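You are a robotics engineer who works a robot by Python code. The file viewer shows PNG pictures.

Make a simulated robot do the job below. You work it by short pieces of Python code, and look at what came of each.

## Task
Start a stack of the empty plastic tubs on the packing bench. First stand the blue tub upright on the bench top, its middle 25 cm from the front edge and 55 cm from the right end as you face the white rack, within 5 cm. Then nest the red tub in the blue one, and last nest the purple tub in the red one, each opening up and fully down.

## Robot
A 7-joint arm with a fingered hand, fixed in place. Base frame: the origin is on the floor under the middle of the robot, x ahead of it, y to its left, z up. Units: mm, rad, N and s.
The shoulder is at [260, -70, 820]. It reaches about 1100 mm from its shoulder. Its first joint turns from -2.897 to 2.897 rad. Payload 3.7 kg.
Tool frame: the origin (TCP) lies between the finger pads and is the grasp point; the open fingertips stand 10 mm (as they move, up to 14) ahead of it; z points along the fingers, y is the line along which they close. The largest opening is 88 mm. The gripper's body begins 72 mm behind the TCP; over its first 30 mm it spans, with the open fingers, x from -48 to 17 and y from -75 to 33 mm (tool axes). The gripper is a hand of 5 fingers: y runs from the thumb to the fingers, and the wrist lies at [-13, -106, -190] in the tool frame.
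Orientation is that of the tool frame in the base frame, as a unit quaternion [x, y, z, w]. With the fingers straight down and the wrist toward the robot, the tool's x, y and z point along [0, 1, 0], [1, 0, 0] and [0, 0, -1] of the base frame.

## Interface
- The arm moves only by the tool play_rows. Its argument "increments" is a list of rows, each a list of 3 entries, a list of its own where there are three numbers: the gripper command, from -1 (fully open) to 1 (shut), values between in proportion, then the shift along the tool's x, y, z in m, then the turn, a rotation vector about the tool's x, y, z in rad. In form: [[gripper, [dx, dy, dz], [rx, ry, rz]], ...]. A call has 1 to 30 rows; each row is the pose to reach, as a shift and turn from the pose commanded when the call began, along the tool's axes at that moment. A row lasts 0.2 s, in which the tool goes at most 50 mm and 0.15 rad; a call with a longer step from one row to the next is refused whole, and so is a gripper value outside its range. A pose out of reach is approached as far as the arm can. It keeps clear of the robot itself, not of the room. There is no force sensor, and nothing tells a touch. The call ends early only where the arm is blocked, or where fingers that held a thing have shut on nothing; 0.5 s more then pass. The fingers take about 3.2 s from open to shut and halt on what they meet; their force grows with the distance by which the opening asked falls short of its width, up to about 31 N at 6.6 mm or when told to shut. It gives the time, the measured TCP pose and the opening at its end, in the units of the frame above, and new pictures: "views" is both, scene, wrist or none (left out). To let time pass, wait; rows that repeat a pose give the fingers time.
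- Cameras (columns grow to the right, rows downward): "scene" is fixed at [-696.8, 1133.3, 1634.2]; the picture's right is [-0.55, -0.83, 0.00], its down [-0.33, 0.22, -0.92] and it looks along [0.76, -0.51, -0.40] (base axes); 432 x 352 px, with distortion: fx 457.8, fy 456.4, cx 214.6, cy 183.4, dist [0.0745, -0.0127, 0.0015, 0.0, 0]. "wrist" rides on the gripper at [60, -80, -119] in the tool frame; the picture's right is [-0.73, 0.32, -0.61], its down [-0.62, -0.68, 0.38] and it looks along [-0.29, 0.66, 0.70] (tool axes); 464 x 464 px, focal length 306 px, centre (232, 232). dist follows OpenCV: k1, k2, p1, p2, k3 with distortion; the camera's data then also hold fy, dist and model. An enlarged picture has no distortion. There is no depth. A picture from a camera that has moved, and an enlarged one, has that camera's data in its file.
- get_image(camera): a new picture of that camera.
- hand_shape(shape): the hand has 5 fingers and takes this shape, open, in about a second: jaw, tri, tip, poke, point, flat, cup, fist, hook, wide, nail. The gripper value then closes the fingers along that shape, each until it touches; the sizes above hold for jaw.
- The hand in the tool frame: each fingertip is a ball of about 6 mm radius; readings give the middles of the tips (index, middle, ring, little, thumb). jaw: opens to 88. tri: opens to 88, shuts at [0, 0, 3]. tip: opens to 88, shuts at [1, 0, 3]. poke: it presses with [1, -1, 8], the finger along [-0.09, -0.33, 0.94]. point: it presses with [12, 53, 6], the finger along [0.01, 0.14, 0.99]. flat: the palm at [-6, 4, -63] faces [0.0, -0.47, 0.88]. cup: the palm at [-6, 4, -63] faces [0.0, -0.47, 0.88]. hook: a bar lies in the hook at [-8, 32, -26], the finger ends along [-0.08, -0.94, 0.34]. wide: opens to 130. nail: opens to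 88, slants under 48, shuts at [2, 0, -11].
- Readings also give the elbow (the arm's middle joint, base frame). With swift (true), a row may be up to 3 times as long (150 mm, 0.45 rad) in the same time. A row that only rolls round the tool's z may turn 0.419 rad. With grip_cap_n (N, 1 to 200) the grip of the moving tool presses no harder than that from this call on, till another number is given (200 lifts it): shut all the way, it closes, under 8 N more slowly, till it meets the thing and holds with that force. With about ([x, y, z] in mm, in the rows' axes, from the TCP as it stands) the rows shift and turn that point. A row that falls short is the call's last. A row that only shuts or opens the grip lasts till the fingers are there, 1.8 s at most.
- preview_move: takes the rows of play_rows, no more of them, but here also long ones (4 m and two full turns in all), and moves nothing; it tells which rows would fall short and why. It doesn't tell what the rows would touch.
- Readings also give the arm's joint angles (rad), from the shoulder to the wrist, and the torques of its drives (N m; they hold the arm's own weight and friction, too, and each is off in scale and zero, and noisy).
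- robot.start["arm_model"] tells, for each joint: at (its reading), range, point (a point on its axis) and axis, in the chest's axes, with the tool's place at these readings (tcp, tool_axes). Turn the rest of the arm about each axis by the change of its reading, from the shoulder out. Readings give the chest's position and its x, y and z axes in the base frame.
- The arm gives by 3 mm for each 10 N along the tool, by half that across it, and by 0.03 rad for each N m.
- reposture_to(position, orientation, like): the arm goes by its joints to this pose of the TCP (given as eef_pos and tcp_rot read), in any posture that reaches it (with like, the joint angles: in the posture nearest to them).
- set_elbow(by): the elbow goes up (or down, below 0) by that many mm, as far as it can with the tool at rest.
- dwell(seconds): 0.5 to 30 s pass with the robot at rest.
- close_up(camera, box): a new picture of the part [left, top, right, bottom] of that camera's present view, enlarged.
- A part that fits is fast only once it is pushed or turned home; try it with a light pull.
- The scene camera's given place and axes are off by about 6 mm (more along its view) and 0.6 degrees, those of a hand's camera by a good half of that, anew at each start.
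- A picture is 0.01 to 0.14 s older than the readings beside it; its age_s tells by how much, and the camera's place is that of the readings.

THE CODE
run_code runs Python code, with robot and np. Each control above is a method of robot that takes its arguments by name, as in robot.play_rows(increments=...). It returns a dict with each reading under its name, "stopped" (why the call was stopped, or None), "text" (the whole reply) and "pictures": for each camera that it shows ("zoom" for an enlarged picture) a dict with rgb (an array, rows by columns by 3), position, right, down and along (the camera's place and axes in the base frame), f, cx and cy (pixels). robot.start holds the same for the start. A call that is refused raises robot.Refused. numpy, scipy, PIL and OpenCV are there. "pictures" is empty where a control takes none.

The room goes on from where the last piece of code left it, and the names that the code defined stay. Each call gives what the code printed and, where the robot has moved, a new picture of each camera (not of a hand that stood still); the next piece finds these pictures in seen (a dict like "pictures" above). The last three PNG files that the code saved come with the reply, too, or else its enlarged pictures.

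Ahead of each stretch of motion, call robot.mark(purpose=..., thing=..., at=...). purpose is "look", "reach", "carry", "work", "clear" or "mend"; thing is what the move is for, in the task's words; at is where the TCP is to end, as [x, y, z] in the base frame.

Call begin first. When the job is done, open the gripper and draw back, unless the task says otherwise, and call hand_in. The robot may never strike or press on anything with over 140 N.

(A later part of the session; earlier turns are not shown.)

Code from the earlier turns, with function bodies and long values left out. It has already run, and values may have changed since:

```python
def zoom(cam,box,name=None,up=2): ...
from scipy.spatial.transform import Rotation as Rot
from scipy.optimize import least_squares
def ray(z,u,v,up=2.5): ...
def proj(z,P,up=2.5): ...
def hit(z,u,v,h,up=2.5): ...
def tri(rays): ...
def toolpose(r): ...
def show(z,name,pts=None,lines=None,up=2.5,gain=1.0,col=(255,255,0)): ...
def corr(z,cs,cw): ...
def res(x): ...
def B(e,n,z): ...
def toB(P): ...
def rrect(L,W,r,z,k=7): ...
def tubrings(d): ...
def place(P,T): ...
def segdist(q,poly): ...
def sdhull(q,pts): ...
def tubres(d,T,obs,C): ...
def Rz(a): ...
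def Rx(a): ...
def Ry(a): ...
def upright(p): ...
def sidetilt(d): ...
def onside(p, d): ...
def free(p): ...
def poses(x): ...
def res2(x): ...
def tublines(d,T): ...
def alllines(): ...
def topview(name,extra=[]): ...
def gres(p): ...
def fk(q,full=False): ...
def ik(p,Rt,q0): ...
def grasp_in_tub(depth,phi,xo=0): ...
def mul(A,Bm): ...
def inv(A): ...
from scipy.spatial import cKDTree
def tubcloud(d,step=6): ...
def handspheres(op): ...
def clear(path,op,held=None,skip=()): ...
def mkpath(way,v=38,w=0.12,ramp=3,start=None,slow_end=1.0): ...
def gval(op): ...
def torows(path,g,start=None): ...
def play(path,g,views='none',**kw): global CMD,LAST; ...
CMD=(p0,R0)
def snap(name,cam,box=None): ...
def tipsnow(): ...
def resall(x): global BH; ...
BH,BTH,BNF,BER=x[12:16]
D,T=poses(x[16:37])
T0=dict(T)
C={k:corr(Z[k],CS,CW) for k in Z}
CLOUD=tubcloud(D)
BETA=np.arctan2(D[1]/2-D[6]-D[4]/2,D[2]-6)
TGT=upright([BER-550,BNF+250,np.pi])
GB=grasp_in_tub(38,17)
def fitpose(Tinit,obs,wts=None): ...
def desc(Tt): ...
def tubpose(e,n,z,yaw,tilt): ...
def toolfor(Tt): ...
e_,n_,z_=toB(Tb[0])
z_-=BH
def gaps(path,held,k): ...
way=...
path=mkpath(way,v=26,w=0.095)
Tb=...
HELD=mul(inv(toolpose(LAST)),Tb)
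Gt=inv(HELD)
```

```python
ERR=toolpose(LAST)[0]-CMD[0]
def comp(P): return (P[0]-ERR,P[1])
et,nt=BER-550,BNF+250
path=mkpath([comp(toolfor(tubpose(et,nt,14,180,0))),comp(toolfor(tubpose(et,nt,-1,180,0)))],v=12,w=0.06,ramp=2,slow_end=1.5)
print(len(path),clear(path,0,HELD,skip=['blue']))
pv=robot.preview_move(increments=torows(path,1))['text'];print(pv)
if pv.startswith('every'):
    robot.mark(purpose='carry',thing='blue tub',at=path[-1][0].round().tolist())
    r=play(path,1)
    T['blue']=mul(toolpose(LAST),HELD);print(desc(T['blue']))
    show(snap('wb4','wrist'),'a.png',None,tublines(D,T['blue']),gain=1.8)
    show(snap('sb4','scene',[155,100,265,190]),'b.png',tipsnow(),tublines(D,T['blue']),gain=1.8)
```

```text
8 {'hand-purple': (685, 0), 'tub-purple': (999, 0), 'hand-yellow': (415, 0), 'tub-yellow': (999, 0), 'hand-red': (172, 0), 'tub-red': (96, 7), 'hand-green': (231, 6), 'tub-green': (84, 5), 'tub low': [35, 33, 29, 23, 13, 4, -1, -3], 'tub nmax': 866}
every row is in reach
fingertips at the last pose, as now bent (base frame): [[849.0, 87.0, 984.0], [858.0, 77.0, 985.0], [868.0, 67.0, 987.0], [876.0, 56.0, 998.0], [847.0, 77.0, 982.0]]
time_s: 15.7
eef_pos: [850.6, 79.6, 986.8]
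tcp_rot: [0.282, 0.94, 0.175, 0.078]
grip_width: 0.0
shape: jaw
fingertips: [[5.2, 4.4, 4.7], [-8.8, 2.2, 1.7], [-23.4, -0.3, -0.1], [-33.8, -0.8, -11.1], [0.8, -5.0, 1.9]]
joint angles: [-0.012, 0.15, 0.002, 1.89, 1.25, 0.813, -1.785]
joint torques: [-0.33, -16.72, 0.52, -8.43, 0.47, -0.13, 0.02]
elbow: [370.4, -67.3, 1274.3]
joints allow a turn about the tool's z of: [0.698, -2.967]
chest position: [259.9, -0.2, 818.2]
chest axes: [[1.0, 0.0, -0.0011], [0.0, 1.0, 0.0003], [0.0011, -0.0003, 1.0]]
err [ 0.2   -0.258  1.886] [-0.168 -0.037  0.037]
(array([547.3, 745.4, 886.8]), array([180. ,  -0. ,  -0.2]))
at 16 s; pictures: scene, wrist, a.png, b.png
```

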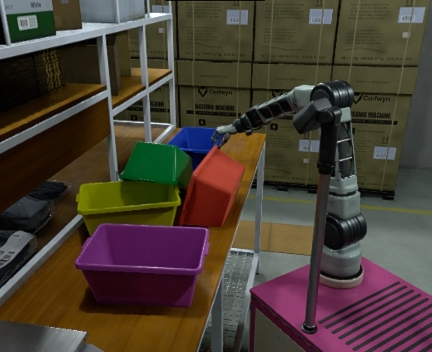

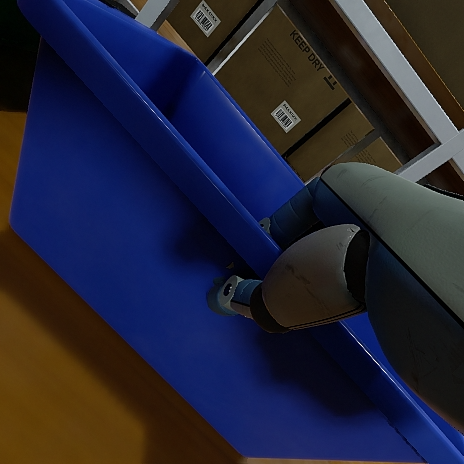

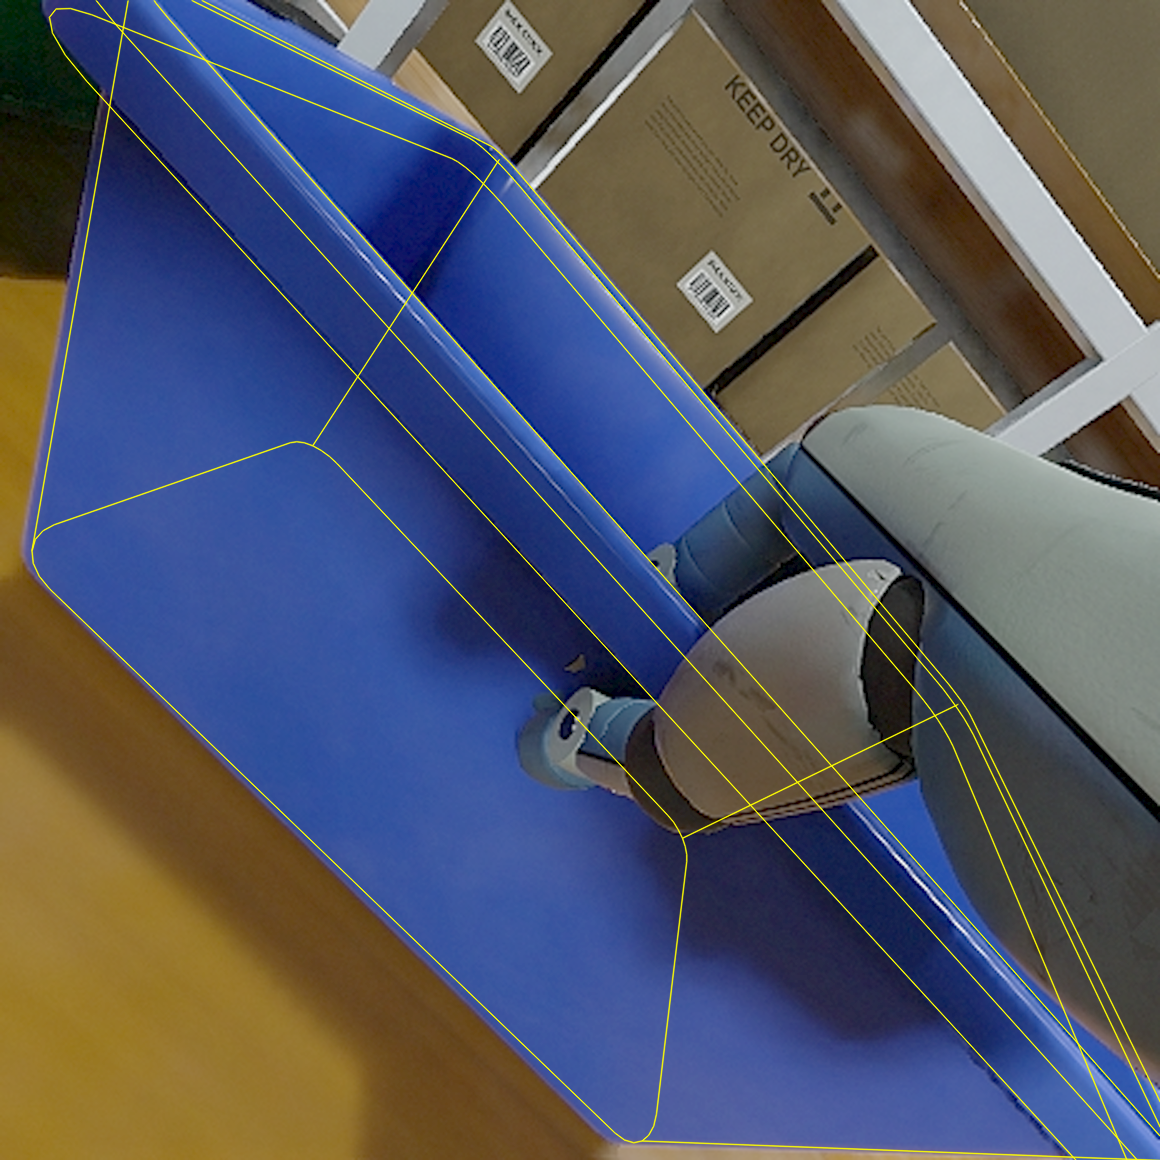

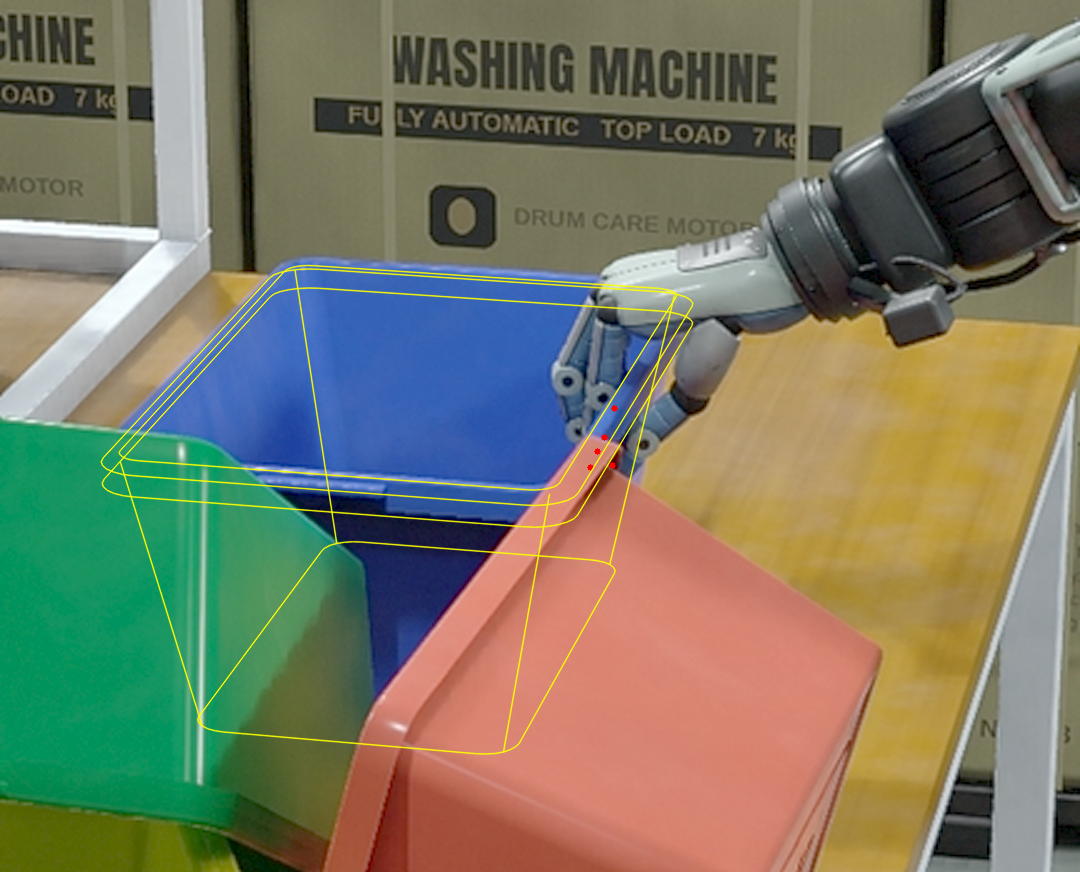

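```python
HELD_B=HELD
obsr=[('red2','rim',[(512,48),(410,178),(303,310),(283,352),(250,470),(185,730),(169,795),(185,815),(535,52)]),
('red2','lip',[(525,80),(440,190),(340,325),(300,430),(262,590),(215,770)]),
('red2','body',[(560,94),(680,175),(790,250),(798,265),(760,390),(705,570),(640,695),(580,810),(555,828),(400,817),(230,802)])]
sr=least_squares(lambda p:tubres(D,onside(p,D),obsr,C),[136,515,np.pi],x_scale=[5,5,.02],loss='soft_l1')
T['red']=onside(sr.x,D);print(desc(T0['red']),desc(T['red']),np.round(sr.fun,1))
T['blue']=upright([547,745.5,np.pi])
def gr(depth,phi,yaw=-10,out=0,xo=0):
    g=grasp_in_tub(depth,phi,xo);wd=np.array([0,-np.sin(BETA),-np.cos(BETA)]);wn=np.array([0,np.cos(BETA),-np.sin(BETA)])
    return (g[0]+out*wn,Rot.from_rotvec(wd*np.radians(yaw)).as_matrix()@g[1])
Gt=inv(HELD_B);g_=gr(35,11,-11.5,-2);print(g_[0],Gt[0],np.degrees(Rot.from_matrix(g_[1].T@Gt[1]).as_rotvec()))
for dep,ph in [(35,12),(10,18),(-10,24),(-20,30),(-20,20),(-20,40)]:
    P=mul(T['red'],gr(dep,ph));print(dep,ph,toB(P[0]).round(),{k:v[0] for k,v in clear([P],44,skip=['purple','blue','yellow']).items()},ik(*P,np.array(LAST['joint angles']))[0])
print(gaps([T['red']],(np.zeros(3),np.eye(3)),'green'),gaps([T['red']],(np.zeros(3),np.eye(3)),'yellow'))
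```

```text
(array([137.7, 509.1, 956.2]), array([172.8,   0. ,  75.3])) (array([136.5, 515.2, 956.2]), array([176.9,   0. ,  75.3])) [ 0.9 -0.5  0.   0.6  1.1  0.  -0.1 -0.7  0.5  0.4  0.3 -0.5  1.3 -0.4
 -0.7  0.1 -0.1 -0.6 -0.7 -0.2  1.6  1.   0.4 -0.7  0.5  0.7]
[  0.     87.395 100.074] [  2.094  87.32  100.235] [ 0.058 -0.567 -0.042]
35 12 [ 141.  589. 1068.] {'hand-red': 14, 'hand-green': 26} [-0.75   0.186  0.154  1.501  0.149  1.702  0.078]
10 18 [ 142.  611. 1079.] {'hand-red': 10, 'hand-green': 10} [-0.76   0.188  0.135  1.454  0.144  1.644  0.076]
-10 24 [ 143.  629. 1087.] {'hand-red': 9, 'hand-green': 7} [-0.758  0.18   0.134  1.43   0.137  1.571  0.076]
-20 30 [ 143.  638. 1092.] {'hand-red': 8, 'hand-green': 7} [-0.724  0.151  0.169  1.45   0.127  1.476  0.08 ]
-20 20 [ 143.  638. 1092.] {'hand-red': 12, 'hand-green': -1} [-0.822  0.233  0.056  1.356  0.152  1.663  0.067]
-20 40 [ 143.  638. 1092.] {'hand-red': 5, 'hand-green': 14} [-0.593  0.068  0.301  1.553  0.118  1.283  0.082]
[13] [20]
at 16 s; pictures: none, as the robot has not moved
```

```python
def handspheres(op):
    f=op/88;S=[]
    def chain(pts,r):
        for a,b in zip(pts[:-1],pts[1:]):
            for t in np.linspace(0,1,4): S.append(list(np.array(a)*(1-t)+np.array(b)*t)+[r])
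    chain([(5,6+43*f,3),(5,10+38*f,-8),(6,17+24*f,-28),(6,20+3*f,-64)],7.5)
    for x,dz in [(-9,0),(-23,-3)]: chain([(x,6+44*f,3+dz),(x,18+35*f,-4-6*f+dz),(x,32+21*f,-21-9*f+dz),(x,24+3*f,-66)],7.5)
    chain([(-36,8+40*f,-10-4*f),(-37,15+32*f,-20),(-38,22+20*f,-38),(-38,20+3*f,-68)],7.5)
    chain([(0,-7-43*f,2),(0,-15-28*f,-14),(0,-20-13*f,-42)],8.5);chain([(0,-23-10*f,-55),(0,-28,-75)],15)
    for x in (-32,-14,3): chain([(x,16,-74),(x,-15,-105)],17)
    chain([(-13,-52,-118),(-13,-70,-140)],36);chain([(-13,-85,-162),(-13,-106,-190)],48)
    S.append([62,-85,-125,22])
    return np.array(S)
trR=cKDTree(place(CLOUD,T['red']));trG=cKDTree(place(CLOUD,T['green']))
def cl2(P,op):
    S=handspheres(op);X=place(S[:,:3],P);return (trR.query(X)[0]-S[:,3]).min(),(trG.query(X)[0]-S[:,3]).min()
for op in (44,54):
  for ph,deps in [(55,[-35,-20]),(45,[-20,-10]),(35,[-10,0,10]),(25,[10,20]),(18,[20,28]),(12,[35])]:
    for dep in deps:
        best=max([(min(a,b-3),a,b,o) for o in range(-14,50,2) for a,b in [cl2(mul(T['red'],gr(dep,ph,-10,o)),op)] if o<=max(6,-dep*1.3)])
        print(op,ph,dep,np.round(best[1:]))
```

```text
44 55 -35 [45. 35. 44.]
44 55 -20 [24. 29. 26.]
44 45 -20 [29. 23. 26.]
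44 45 -10 [13. 22. 12.]
44 35 -10 [17. 19. 12.]
44 35 0 [12. 24.  6.]
44 35 10 [13. 30.  2.]
44 25 10 [13. 20.  4.]
44 25 20 [13. 25.  0.]
44 18 20 [14. 19.  0.]
44 18 28 [14. 24. -2.]
44 12 35 [14. 25. -2.]
54 55 -35 [47. 32. 44.]
54 55 -20 [26. 26. 26.]
54 45 -20 [31. 20. 26.]
54 45 -10 [17. 19. 12.]
54 35 -10 [21. 16. 12.]
54 35 0 [16. 21.  6.]
54 35 10 [17. 27.  2.]
54 25 10 [18. 20.  4.]
54 25 20 [17. 25.  0.]
54 18 20 [17. 20.  2.]
54 18 28 [17. 24. -2.]
54 12 35 [16. 25. -2.]
at 16 s; pictures: none, as the robot has not moved
```

```python
GR=gr(35,12,-10.5,-2)
w1=mul(T['blue'],gr(-22,10,-11.5,-2,2))
preR=mul(T['red'],gr(-18,44,-10.5,26))
w3=mul(T['red'],gr(-40,56,-10.5,80))
wm=(B(400,615,1185),(Rot.from_matrix([w1[1],w3[1]]).mean()).as_matrix())
path=mkpath([w1,wm,w3,preR],v=38,w=0.11)
print(len(path),clear(path,52))
print(np.array([toB(P[0]) for P in path]).round())
print(robot.preview_move(increments=torows(path,gval(52)))['text'])
```

```text
20 {'hand-purple': (365, 19), 'hand-yellow': (104, 19), 'hand-red': (29, 19), 'hand-blue': (13, 1), 'hand-green': (21, 19)}
[[ 545.  657.  991.]
 [ 545.  654. 1009.]
 [ 545.  648. 1038.]
 [ 537.  641. 1072.]
 [ 519.  634. 1103.]
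 [ 496.  628. 1130.]
 [ 470.  622. 1154.]
 [ 440.  618. 1173.]
 [ 406.  615. 1185.]
 [ 370.  615. 1185.]
 [ 334.  616. 1184.]
 [ 298.  616. 1184.]
 [ 262.  617. 1183.]
 [ 226.  618. 1181.]
 [ 190.  619. 1179.]
 [ 154.  620. 1176.]
 [ 142.  623. 1163.]
 [ 142.  624. 1136.]
 [ 142.  625. 1120.]
 [ 143.  625. 1114.]]
every row is in reach
fingertips at the last pose, as now bent (base frame): [[540.0, 347.0, 1111.0], [548.0, 337.0, 1112.0], [559.0, 326.0, 1112.0], [570.0, 318.0, 1120.0], [538.0, 338.0, 1116.0]]
at 16 s; pictures: scene, wrist
```

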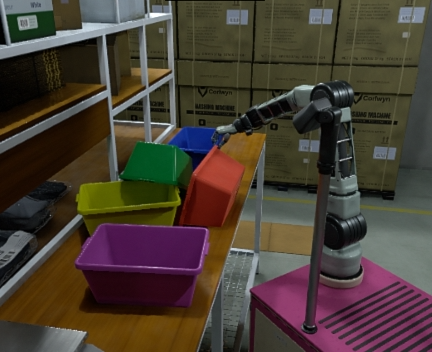

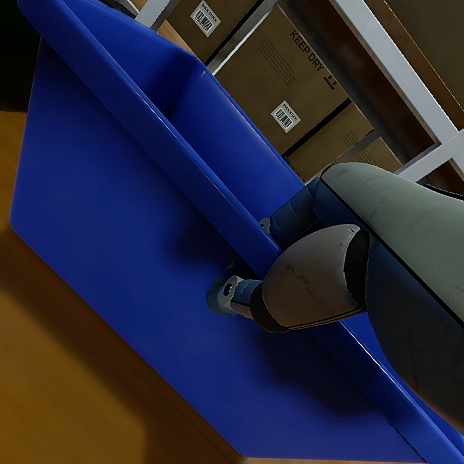

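```python
robot.mark(purpose='clear',thing='blue tub',at=w1[0].round().tolist())
pth=mkpath([w1],v=24,ramp=2)
r=play([CMD]+pth,[gval(40)]+[gval(52)]*len(pth))
if not r['stopped']:
    w3b=(w3[0]+B(45,0,4),w3[1])
    path=mkpath([(wm[0]-B(0,0,15),wm[1]),w3b,preR],v=38,w=0.11)
    print(len(path),clear(path,52))
    pv=robot.preview_move(increments=torows(path,gval(52)))['text'];print(pv)
    cc=clear(path,52)
    if pv.startswith('every') and min(v[0] for v in cc.values())>=14:
        robot.mark(purpose='reach',thing='red tub',at=mul(T['red'],GR)[0].round().tolist())
        r=play(path,gval(52))
show(snap('wr1','wrist'),'a.png',tipsnow(),alllines(),gain=1.5)
show(snap('sr1','scene',[160,105,260,200]),'b.png',tipsnow(),tublines(D,T['blue']),gain=1.7)
show(C['wr1'],'c.png',gain=1.5)
```

```text
time_s: 18.6
eef_pos: [842.7, 71.8, 1046.5]
tcp_rot: [0.284, 0.941, 0.167, 0.069]
grip_width: 51.1
shape: jaw
fingertips: [[5.4, 31.6, 3.1], [-9.4, 31.7, 2.9], [-23.2, 31.3, -0.1], [-36.0, 33.7, -9.6], [-0.3, -32.8, 2.8]]
joint angles: [-0.012, 0.101, -0.016, 1.794, 1.107, 0.888, -1.59]
joint torques: [-1.03, -16.21, 0.47, -9.22, 0.5, -0.13, 0.08]
elbow: [349.1, -71.2, 1279.6]
joints allow a turn about the tool's z of: [0.698, -2.269]
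chest position: [259.9, -0.2, 818.2]
chest axes: [[1.0, 0.0, -0.001], [0.0, 1.0, 0.0003], [0.001, -0.0003, 1.0]]
err [ 0.055 -0.508  2.658] [0.079 0.079 0.291]
17 {'hand-purple': (365, 16), 'hand-yellow': (104, 16), 'hand-red': (29, 16), 'hand-blue': (21, 0), 'hand-green': (21, 16)}
every row is in reach
fingertips at the last pose, as now bent (base frame): [[557.0, 367.0, 1103.0], [567.0, 358.0, 1101.0], [578.0, 349.0, 1101.0], [592.0, 343.0, 1108.0], [521.0, 317.0, 1124.0]]
time_s: 22.9
eef_pos: [543.4, 341.6, 1116.2]
tcp_rot: [0.352, 0.916, -0.13, -0.139]
grip_width: 51.1
shape: jaw
fingertips: [[5.4, 31.6, 3.1], [-9.4, 31.7, 2.9], [-23.2, 31.3, -0.1], [-36.0, 33.7, -9.6], [-0.3, -32.8, 2.8]]
joint angles: [-0.344, 0.005, 0.539, 1.569, 0.14, 1.257, 0.079]
joint torques: [-0.52, -11.93, 0.12, -8.89, 0.16, -0.33, 0.0]
elbow: [289.8, -35.9, 1288.6]
joints allow a turn about the tool's z of: [1.571, -2.094]
chest position: [259.7, 0.1, 818.2]
chest axes: [[1.0, 0.0, -0.0009], [0.0, 1.0, -0.0001], [0.0009, 0.0001, 1.0]]
err [0.119 0.562 1.847] [0.025 0.009 0.176]
at 23 s; pictures: scene, wrist, a.png, b.png, c.png
```

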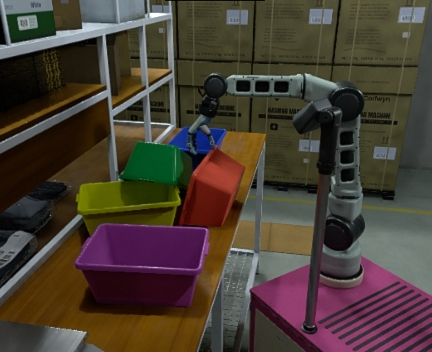

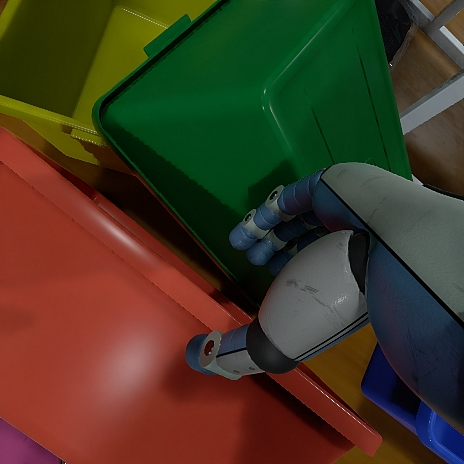

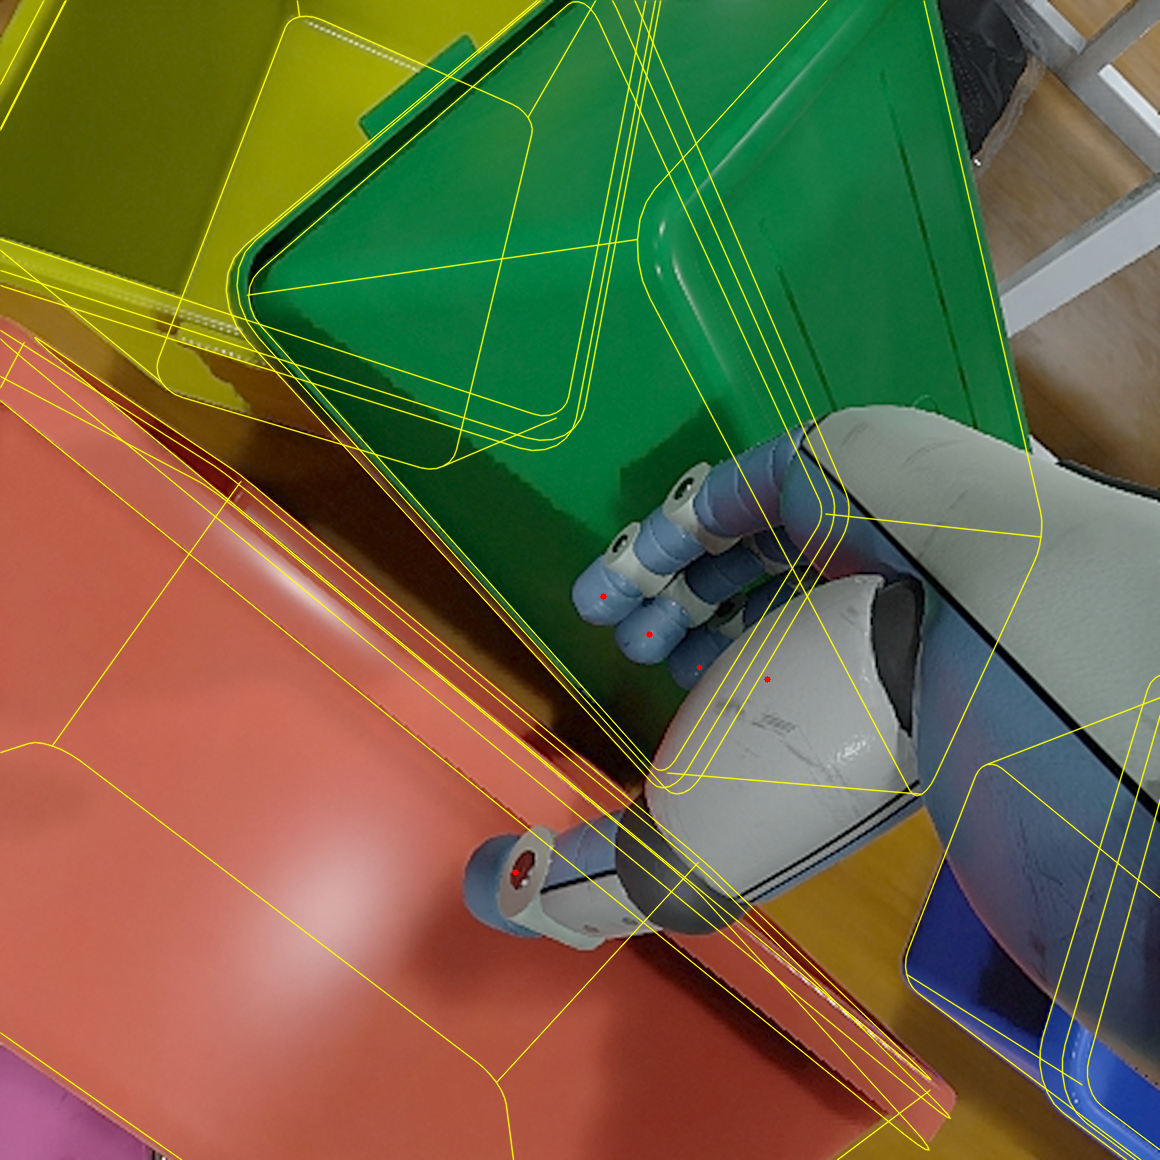

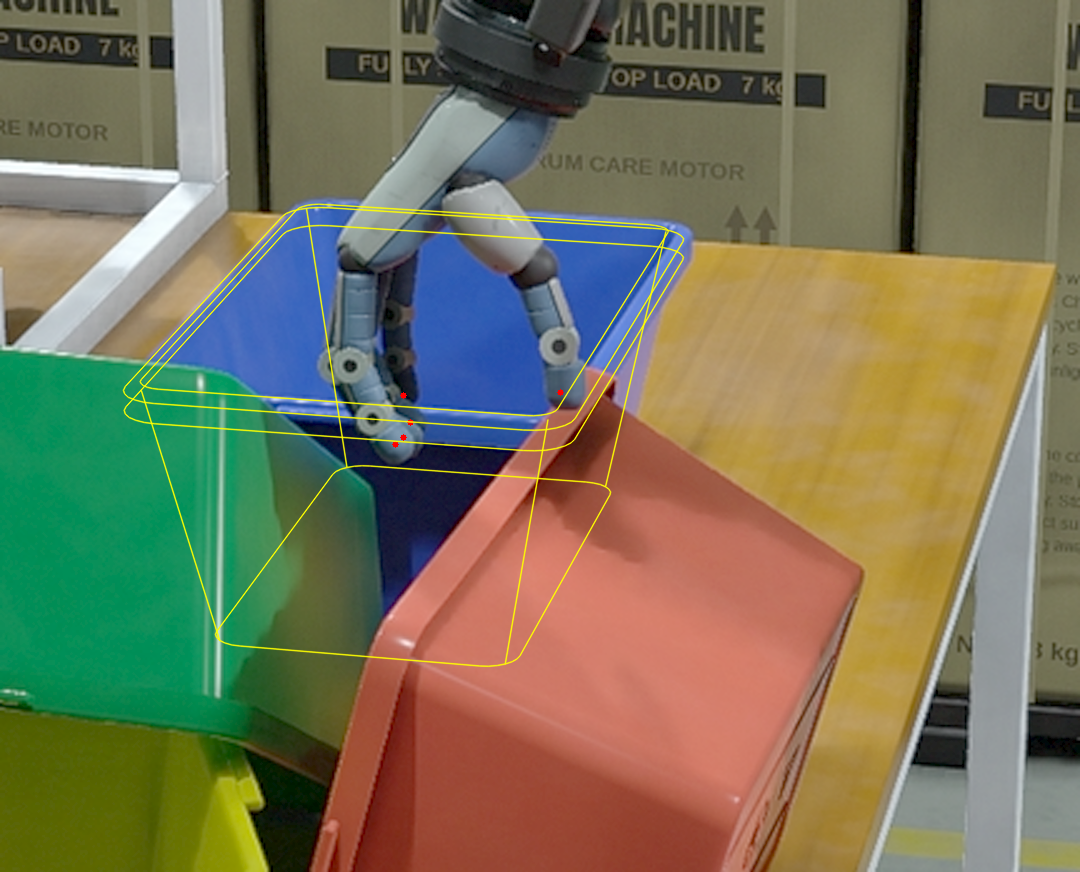

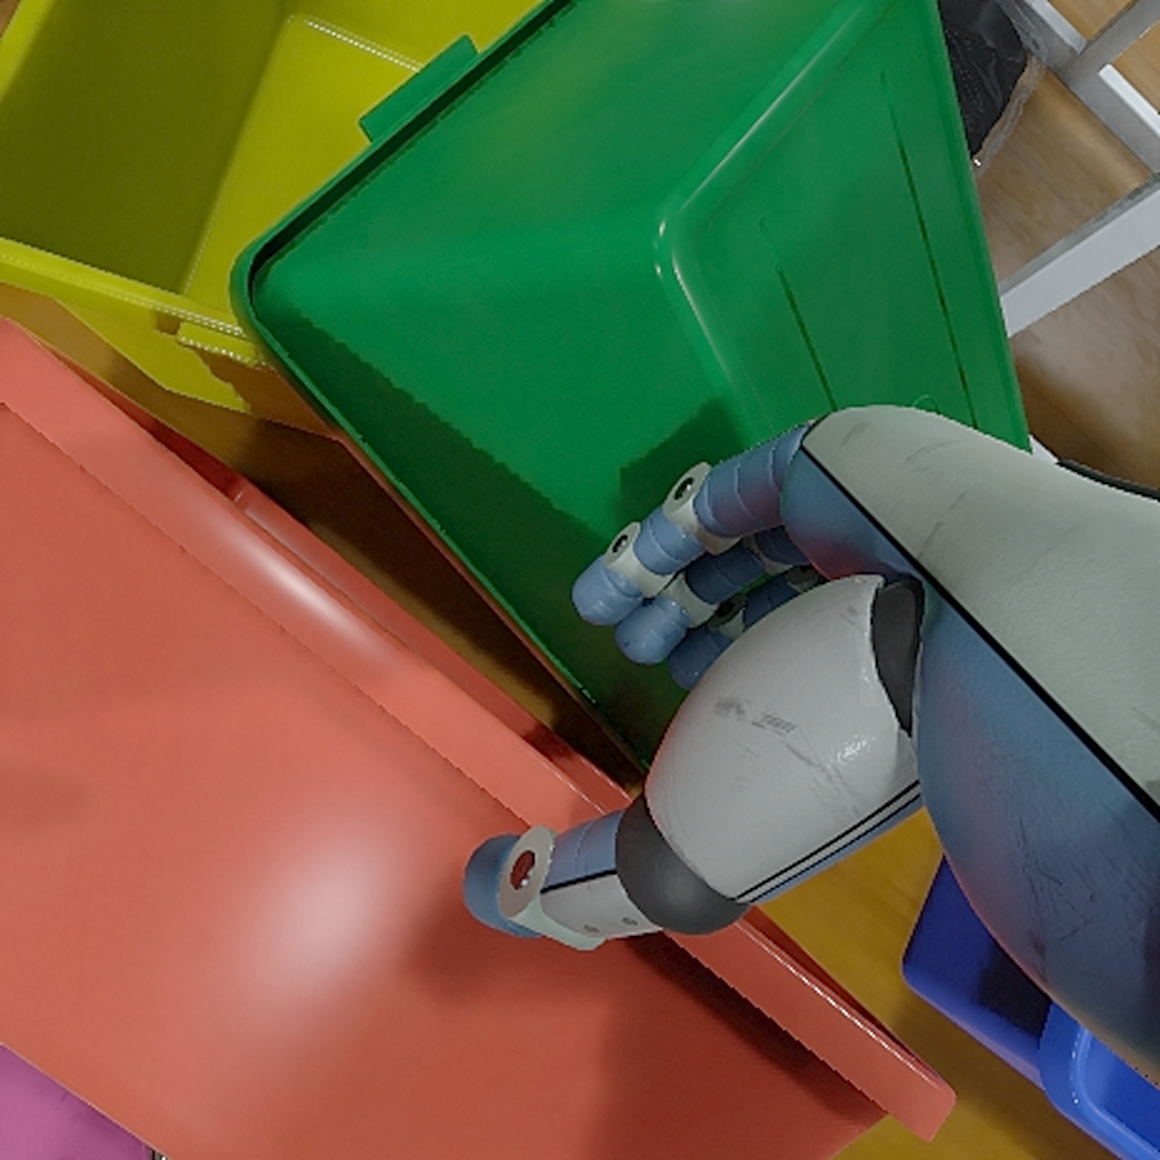

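```python
obsr2=obsr+[('wr1','rim',[(15,322),(130,402),(240,476),(450,649),(620,788),(800,945),(945,1082),(955,1102),(932,1140)]),('wr1','lip',[(10,408),(200,563),(500,803),(700,962),(880,1107)]),('wr1','body',[(0,1044),(170,1156),(845,1157),(885,1120)])]
sr=least_squares(lambda p:tubres(D,onside(p,D),obsr2,C),sr.x,x_scale=[5,5,.02],loss='soft_l1')
T['red']=onside(sr.x,D);print(desc(T['red']),np.round(sr.fun,1))
obsb=[('wr1','body',[(942,862),(903,965),(915,990),(1035,1080)]),('wr1','rim',[(1055,1005),(1040,1060),(1060,1112),(1120,1158)]),
('sr1','rim',[(320,201),(560,214),(665,220),(692,240),(280,219),(200,303),(145,360)]),('sr1','lip',[(450,443),(520,448)]),('sr1','body',[(660,325),(640,412)])]
sb=least_squares(lambda p:tubres(D,upright(p),obsb,C),[547,745,np.pi],x_scale=[5,5,.02],loss='soft_l1')
T['blue']=upright(sb.x);print(desc(T['blue']),np.round(sb.fun,1))
ERR=B(0,0,1.7)
path=mkpath([comp(mul(T['red'],g)) for g in [gr(-3,37,-10.5,9),gr(16,26,-10.5,2),GR]],v=14,w=0.08,ramp=2)
print([tuple(np.round(cl2(P,50))) for P in path])
print(robot.preview_move(increments=torows(path,gval(52)))['text'])
```

```text
(array([137.4, 515.7, 956.2]), array([177.2,   0. ,  75.3])) [ 0.6 -0.9  0.2  0.9  1.4  0.3  0.2 -0.6  0.7 -0.5 -0.1 -0.3  1.6 -0.1
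 -0.4  0.5  0.1 -0.5  0.2  0.7  2.5  1.5  0.4 -0.2  0.8  0.8 -0.1 -0.9
 -0.3 -0.3  0.   0.6  0.5  0.7 -1.  -0.4  0.3  0.  -0.5 -0.3  0.7 -0.9
  1.4 -0.6]
(array([548.7, 743.2, 887.8]), array([179.2,   0. ,   0. ])) [ 1.1  1.4 -0.8 -2.9 -1.1  0.2  0.6  0.3 -0.5  0.3  0.9  0.2  1.3  0.8
  0.6 -0.5 -0.7  0.9  1.3]
[(np.float64(27.0), np.float64(21.0)), (np.float64(20.0), np.float64(20.0)), (np.float64(14.0), np.float64(21.0)), (np.float64(14.0), np.float64(24.0)), (np.float64(16.0), np.float64(24.0)), (np.float64(17.0), np.float64(23.0)), (np.float64(16.0), np.float64(23.0)), (np.float64(15.0), np.float64(24.0)), (np.float64(14.0), np.float64(24.0)), (np.float64(13.0), np.float64(24.0))]
every row is in reach
fingertips at the last pose, as now bent (base frame): [[522.0, 337.0, 1040.0], [532.0, 327.0, 1038.0], [544.0, 319.0, 1037.0], [560.0, 317.0, 1039.0], [504.0, 298.0, 1089.0]]
at 23 s; pictures: scene, wrist
```

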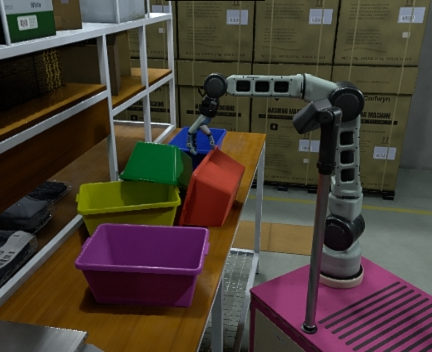

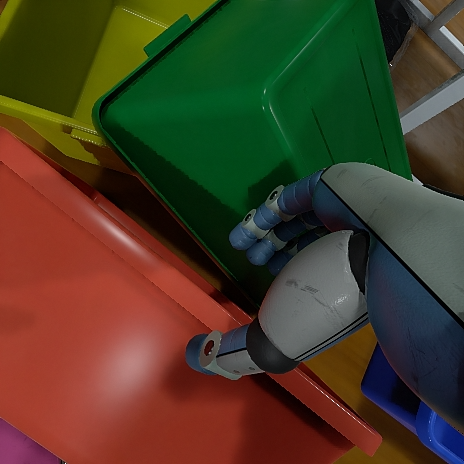

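```python
robot.mark(purpose='reach',thing='red tub',at=path[-1][0].round().tolist())
gs=[gval(o) for o in np.interp(np.arange(len(path)),[0,5,len(path)-1],[52,52,30])]
r=play(path+[path[-1]],gs+[1])
show(snap('wr2','wrist'),'a.png',tipsnow(),alllines(),gain=1.4)
show(snap('sr2','scene',[168,130,268,232]),'b.png',tipsnow(),tublines(D,T['red']),gain=1.5)
```

```text
time_s: 27.2
eef_pos: [517.0, 318.3, 1066.0]
tcp_rot: [0.297, 0.844, -0.381, -0.231]
grip_width: 0.1
shape: jaw
fingertips: [[5.4, 3.2, 3.5], [-9.1, 1.7, 1.9], [-23.0, 0.4, 0.5], [-36.4, 0.2, -9.4], [1.2, -6.0, 1.7]]
joint angles: [-0.412, 0.216, 0.572, 1.504, 0.086, 1.693, 0.152]
joint torques: [-0.82, -16.55, 1.77, -8.35, -0.01, -0.06, -0.02]
elbow: [371.7, 5.0, 1271.0]
joints allow a turn about the tool's z of: [1.047, -2.967]
chest position: [259.8, 0.2, 818.2]
chest axes: [[1.0, 0.0, -0.0009], [0.0, 1.0, -0.0003], [0.0009, 0.0003, 1.0]]
err [-0.677  0.451  1.587] [0.444 0.126 0.126]
at 27 s; pictures: scene, wrist, a.png, b.png
```

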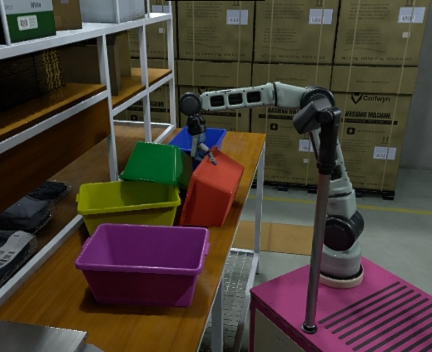

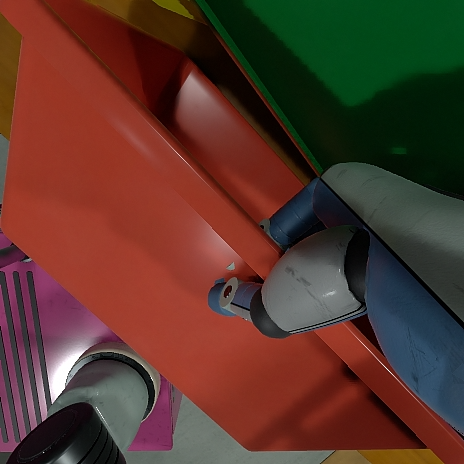

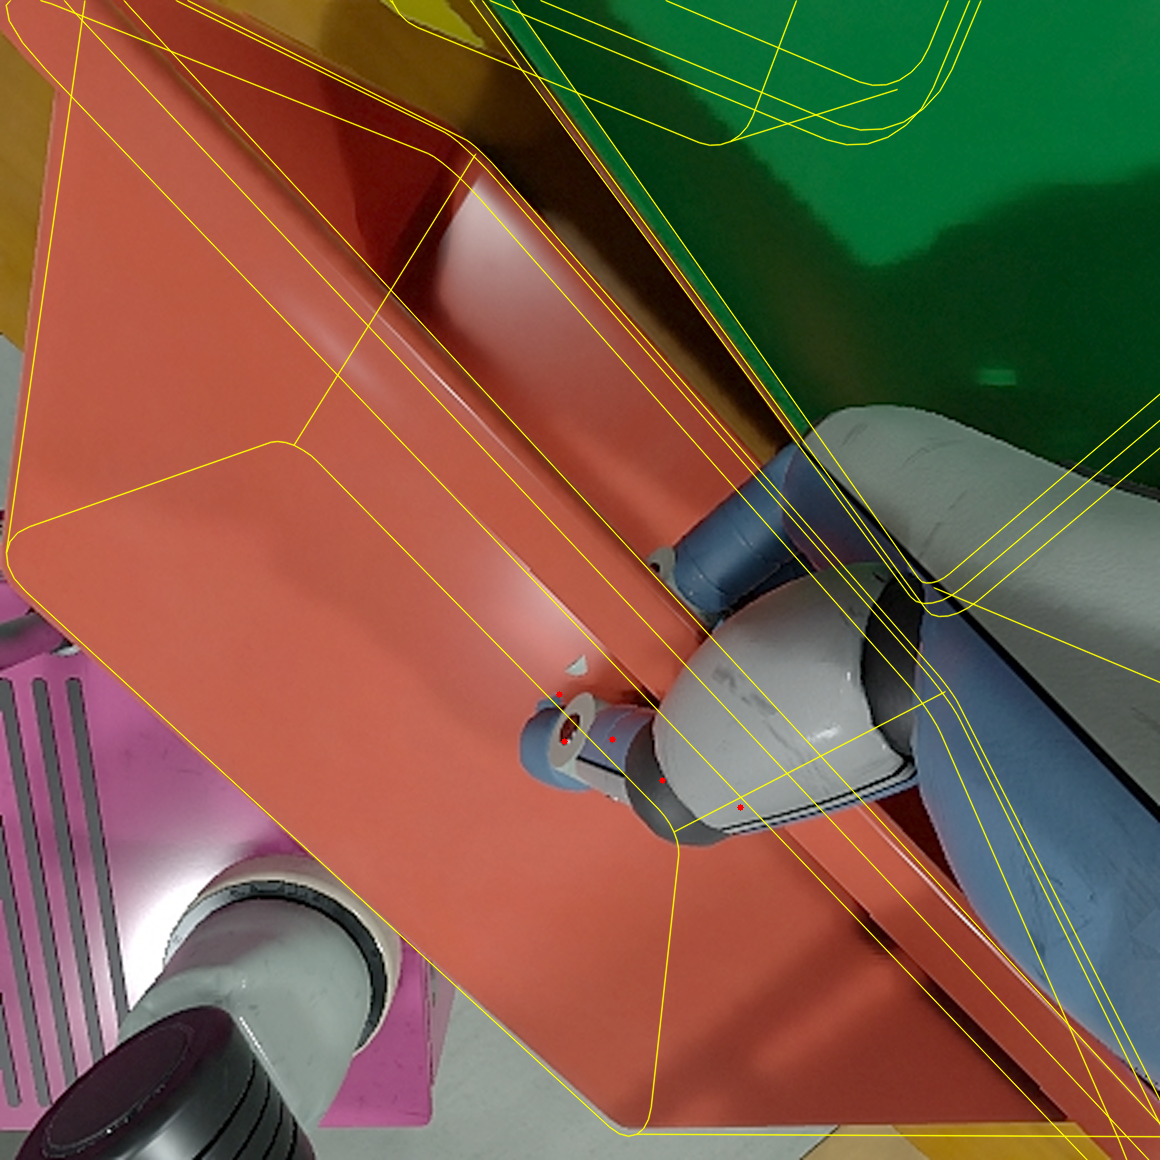

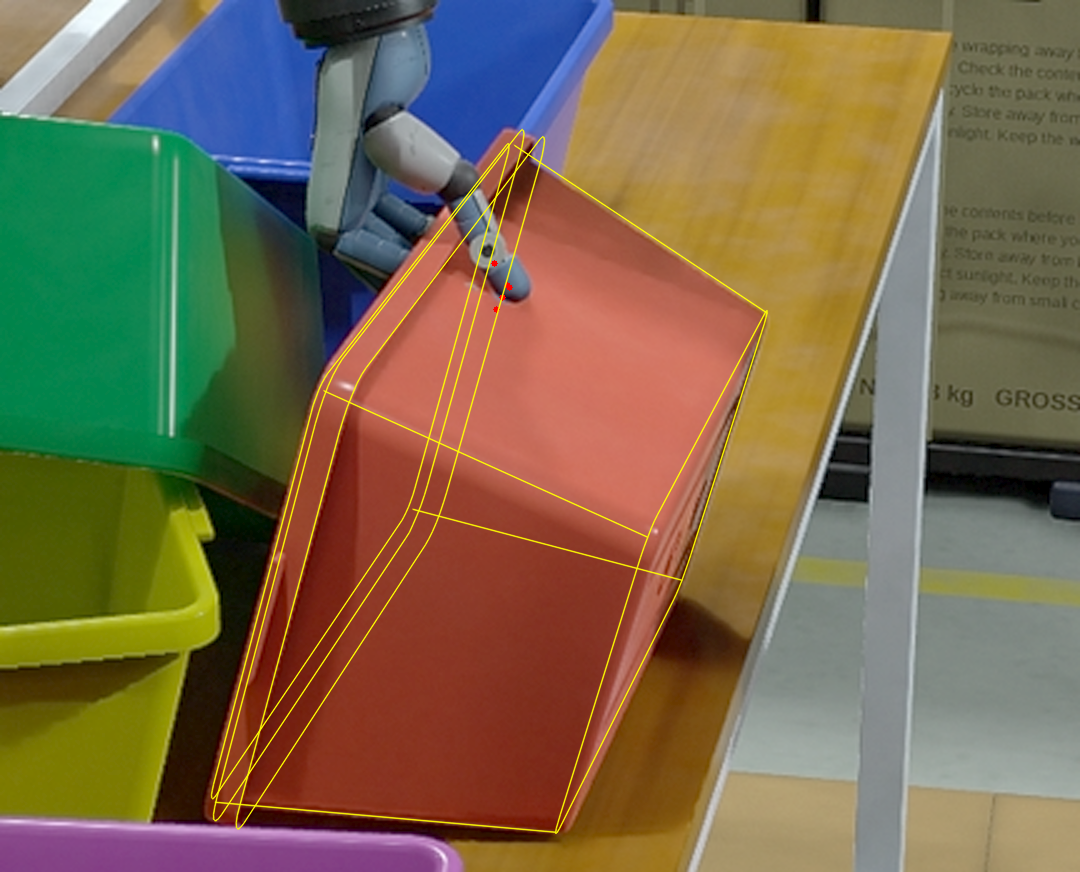

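```python
HELD=mul(inv(toolpose(LAST)),T['red'])
e_,n_,z_=toB(T['red'][0]);z_-=BH
eb,nb,_=toB(T['blue'][0]);yb=desc(T['blue'])[1][0]
H0=HELD
way=[mul(tubpose(e_+8,n_-32,z_+28,177.2,72),inv(H0)),mul(tubpose(245,505,185,178,42),inv(H0)),mul(tubpose(450,665,205,yb,6),inv(HELD_B)),mul(tubpose(eb,nb,165,yb,0),inv(HELD_B)),mul(tubpose(eb,nb,135,yb,0),inv(HELD_B))]
path=mkpath([comp(w) for w in way],v=30,w=0.095)
print(len(path),clear(path,0,HELD,skip=['red']))
for k in ['green','yellow','blue']: print(k,gaps(path,HELD,k))
print(np.array([toB(P[0]) for P in path]).round())
print(robot.preview_move(increments=torows(path,1))['text'])
```

```text
24 {'hand-purple': (351, 0), 'tub-purple': (999, 0), 'hand-yellow': (96, 0), 'tub-yellow': (24, 0), 'hand-blue': (87, 23), 'tub-blue': (21, 23), 'hand-green': (29, 0), 'tub-green': (14, 0), 'tub low': [-1, 7, 22, 43, 65, 87, 106, 123, 134, 140, 146, 154, 163, 171, 180, 187, 193, 194, 190, 183, 171, 150, 135, 130], 'tub nmax': 846}
green [14, 23, 34, 36, 30, 23, 29, 28, 24, 18, 18, 36, 38, 33, 33, 49, 66, 79, 93, 108, 122, 122, 119, 118]
yellow [24, 32, 42, 43, 37, 35, 52, 73, 89, 101, 116, 131, 147, 150, 150, 150, 150, 150, 150, 150, 150, 150, 150, 150]
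blue [98, 99, 99, 93, 74, 58, 52, 56, 67, 58, 46, 31, 30, 39, 47, 54, 60, 60, 56, 50, 43, 29, 22, 21]
[[ 141.  586. 1067.]
 [ 142.  574. 1076.]
 [ 147.  556. 1092.]
 [ 156.  541. 1116.]
 [ 169.  530. 1140.]
 [ 185.  522. 1162.]
 [ 202.  515. 1182.]
 [ 221.  510. 1196.]
 [ 240.  508. 1204.]
 [ 263.  509. 1204.]
 [ 288.  516. 1204.]
 [ 314.  525. 1204.]
 [ 342.  536. 1203.]
 [ 369.  549. 1203.]
 [ 395.  562. 1202.]
 [ 422.  575. 1201.]
 [ 448.  589. 1200.]
 [ 473.  604. 1196.]
 [ 497.  620. 1189.]
 [ 519.  636. 1178.]
 [ 540.  652. 1163.]
 [ 545.  656. 1141.]
 [ 545.  656. 1126.]
 [ 545.  656. 1121.]]
every row is in reach
fingertips at the last pose, as now bent (base frame): [[847.0, 84.0, 1120.0], [857.0, 75.0, 1122.0], [867.0, 65.0, 1124.0], [876.0, 55.0, 1134.0], [845.0, 74.0, 1119.0]]
at 27 s; pictures: scene, wrist
```

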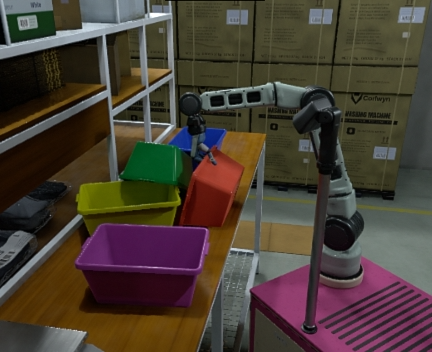

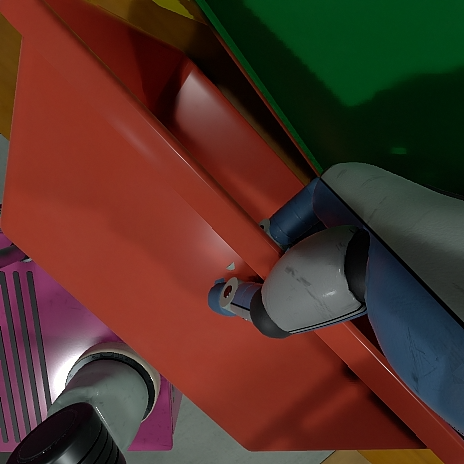

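```python
way=[mul(tubpose(e_+8,n_-32,z_+32,177.2,72),inv(H0)),mul(tubpose(245,485,195,178,43),inv(H0)),mul(tubpose(465,660,212,yb,6),inv(HELD_B)),mul(tubpose(eb,nb,168,yb,0),inv(HELD_B)),mul(tubpose(eb,nb,138,yb,0),inv(HELD_B))]
path=mkpath([comp(w) for w in way],v=30,w=0.095)
gg={k:gaps(path,HELD,k) for k in ['green','yellow','blue']};print(gg)
pv=robot.preview_move(increments=torows(path,1))['text'];print(pv)
if pv.startswith('every') and min(gg['green'][2:])>=28:
    robot.mark(purpose='carry',thing='red tub',at=mul(tubpose(eb,nb,45,yb,0),inv(HELD_B))[0].round().tolist())
    r=play(path,1)
    T['red']=mul(toolpose(LAST),HELD_B)
    show(snap('wr3','wrist'),'a.png',None,tublines(D,T['red'])+tublines(D,T['blue']),gain=1.6)
    show(snap('sr3','scene',[155,80,255,170]),'b.png',None,tublines(D,T['red'])+tublines(D,T['blue']),gain=1.6)
```

```text
{'green': [13, 22, 32, 38, 38, 35, 40, 46, 46, 41, 35, 40, 56, 55, 50, 50, 64, 78, 91, 103, 114, 124, 123, 120, 119], 'yellow': [23, 31, 40, 44, 42, 43, 57, 81, 101, 113, 124, 140, 150, 150, 150, 150, 150, 150, 150, 150, 150, 150, 150, 150, 150], 'blue': [97, 99, 99, 96, 82, 69, 60, 64, 74, 79, 70, 58, 43, 40, 48, 55, 61, 66, 66, 62, 54, 46, 30, 23, 22]}
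every row is in reach
fingertips at the last pose, as now bent (base frame): [[847.0, 84.0, 1123.0], [857.0, 75.0, 1125.0], [867.0, 65.0, 1127.0], [876.0, 55.0, 1137.0], [845.0, 74.0, 1121.0]]
time_s: 33.3
eef_pos: [848.7, 78.4, 1124.0]
tcp_rot: [0.289, 0.938, 0.175, 0.077]
grip_width: 0.1
shape: jaw
fingertips: [[5.4, 3.2, 3.5], [-9.1, 1.7, 1.0], [-23.5, -1.8, -1.1], [-34.9, 0.3, -10.0], [1.2, -6.0, 1.7]]
joint angles: [-0.154, 0.086, -0.155, 1.63, 1.021, 0.96, -1.405]
joint torques: [-0.77, -18.21, -0.09, -10.1, 0.9, -0.37, 0.06]
elbow: [341.4, -66.5, 1280.8]
joints allow a turn about the tool's z of: [0.698, -1.92]
chest position: [259.9, -0.2, 818.2]
chest axes: [[1.0, 0.0, -0.0011], [0.0, 1.0, 0.0002], [0.0011, -0.0002, 1.0]]
err [-0.735 -0.304 -0.356] [-0.15   0.211  0.134]
at 33 s; pictures: scene, wrist, a.png, b.png
```

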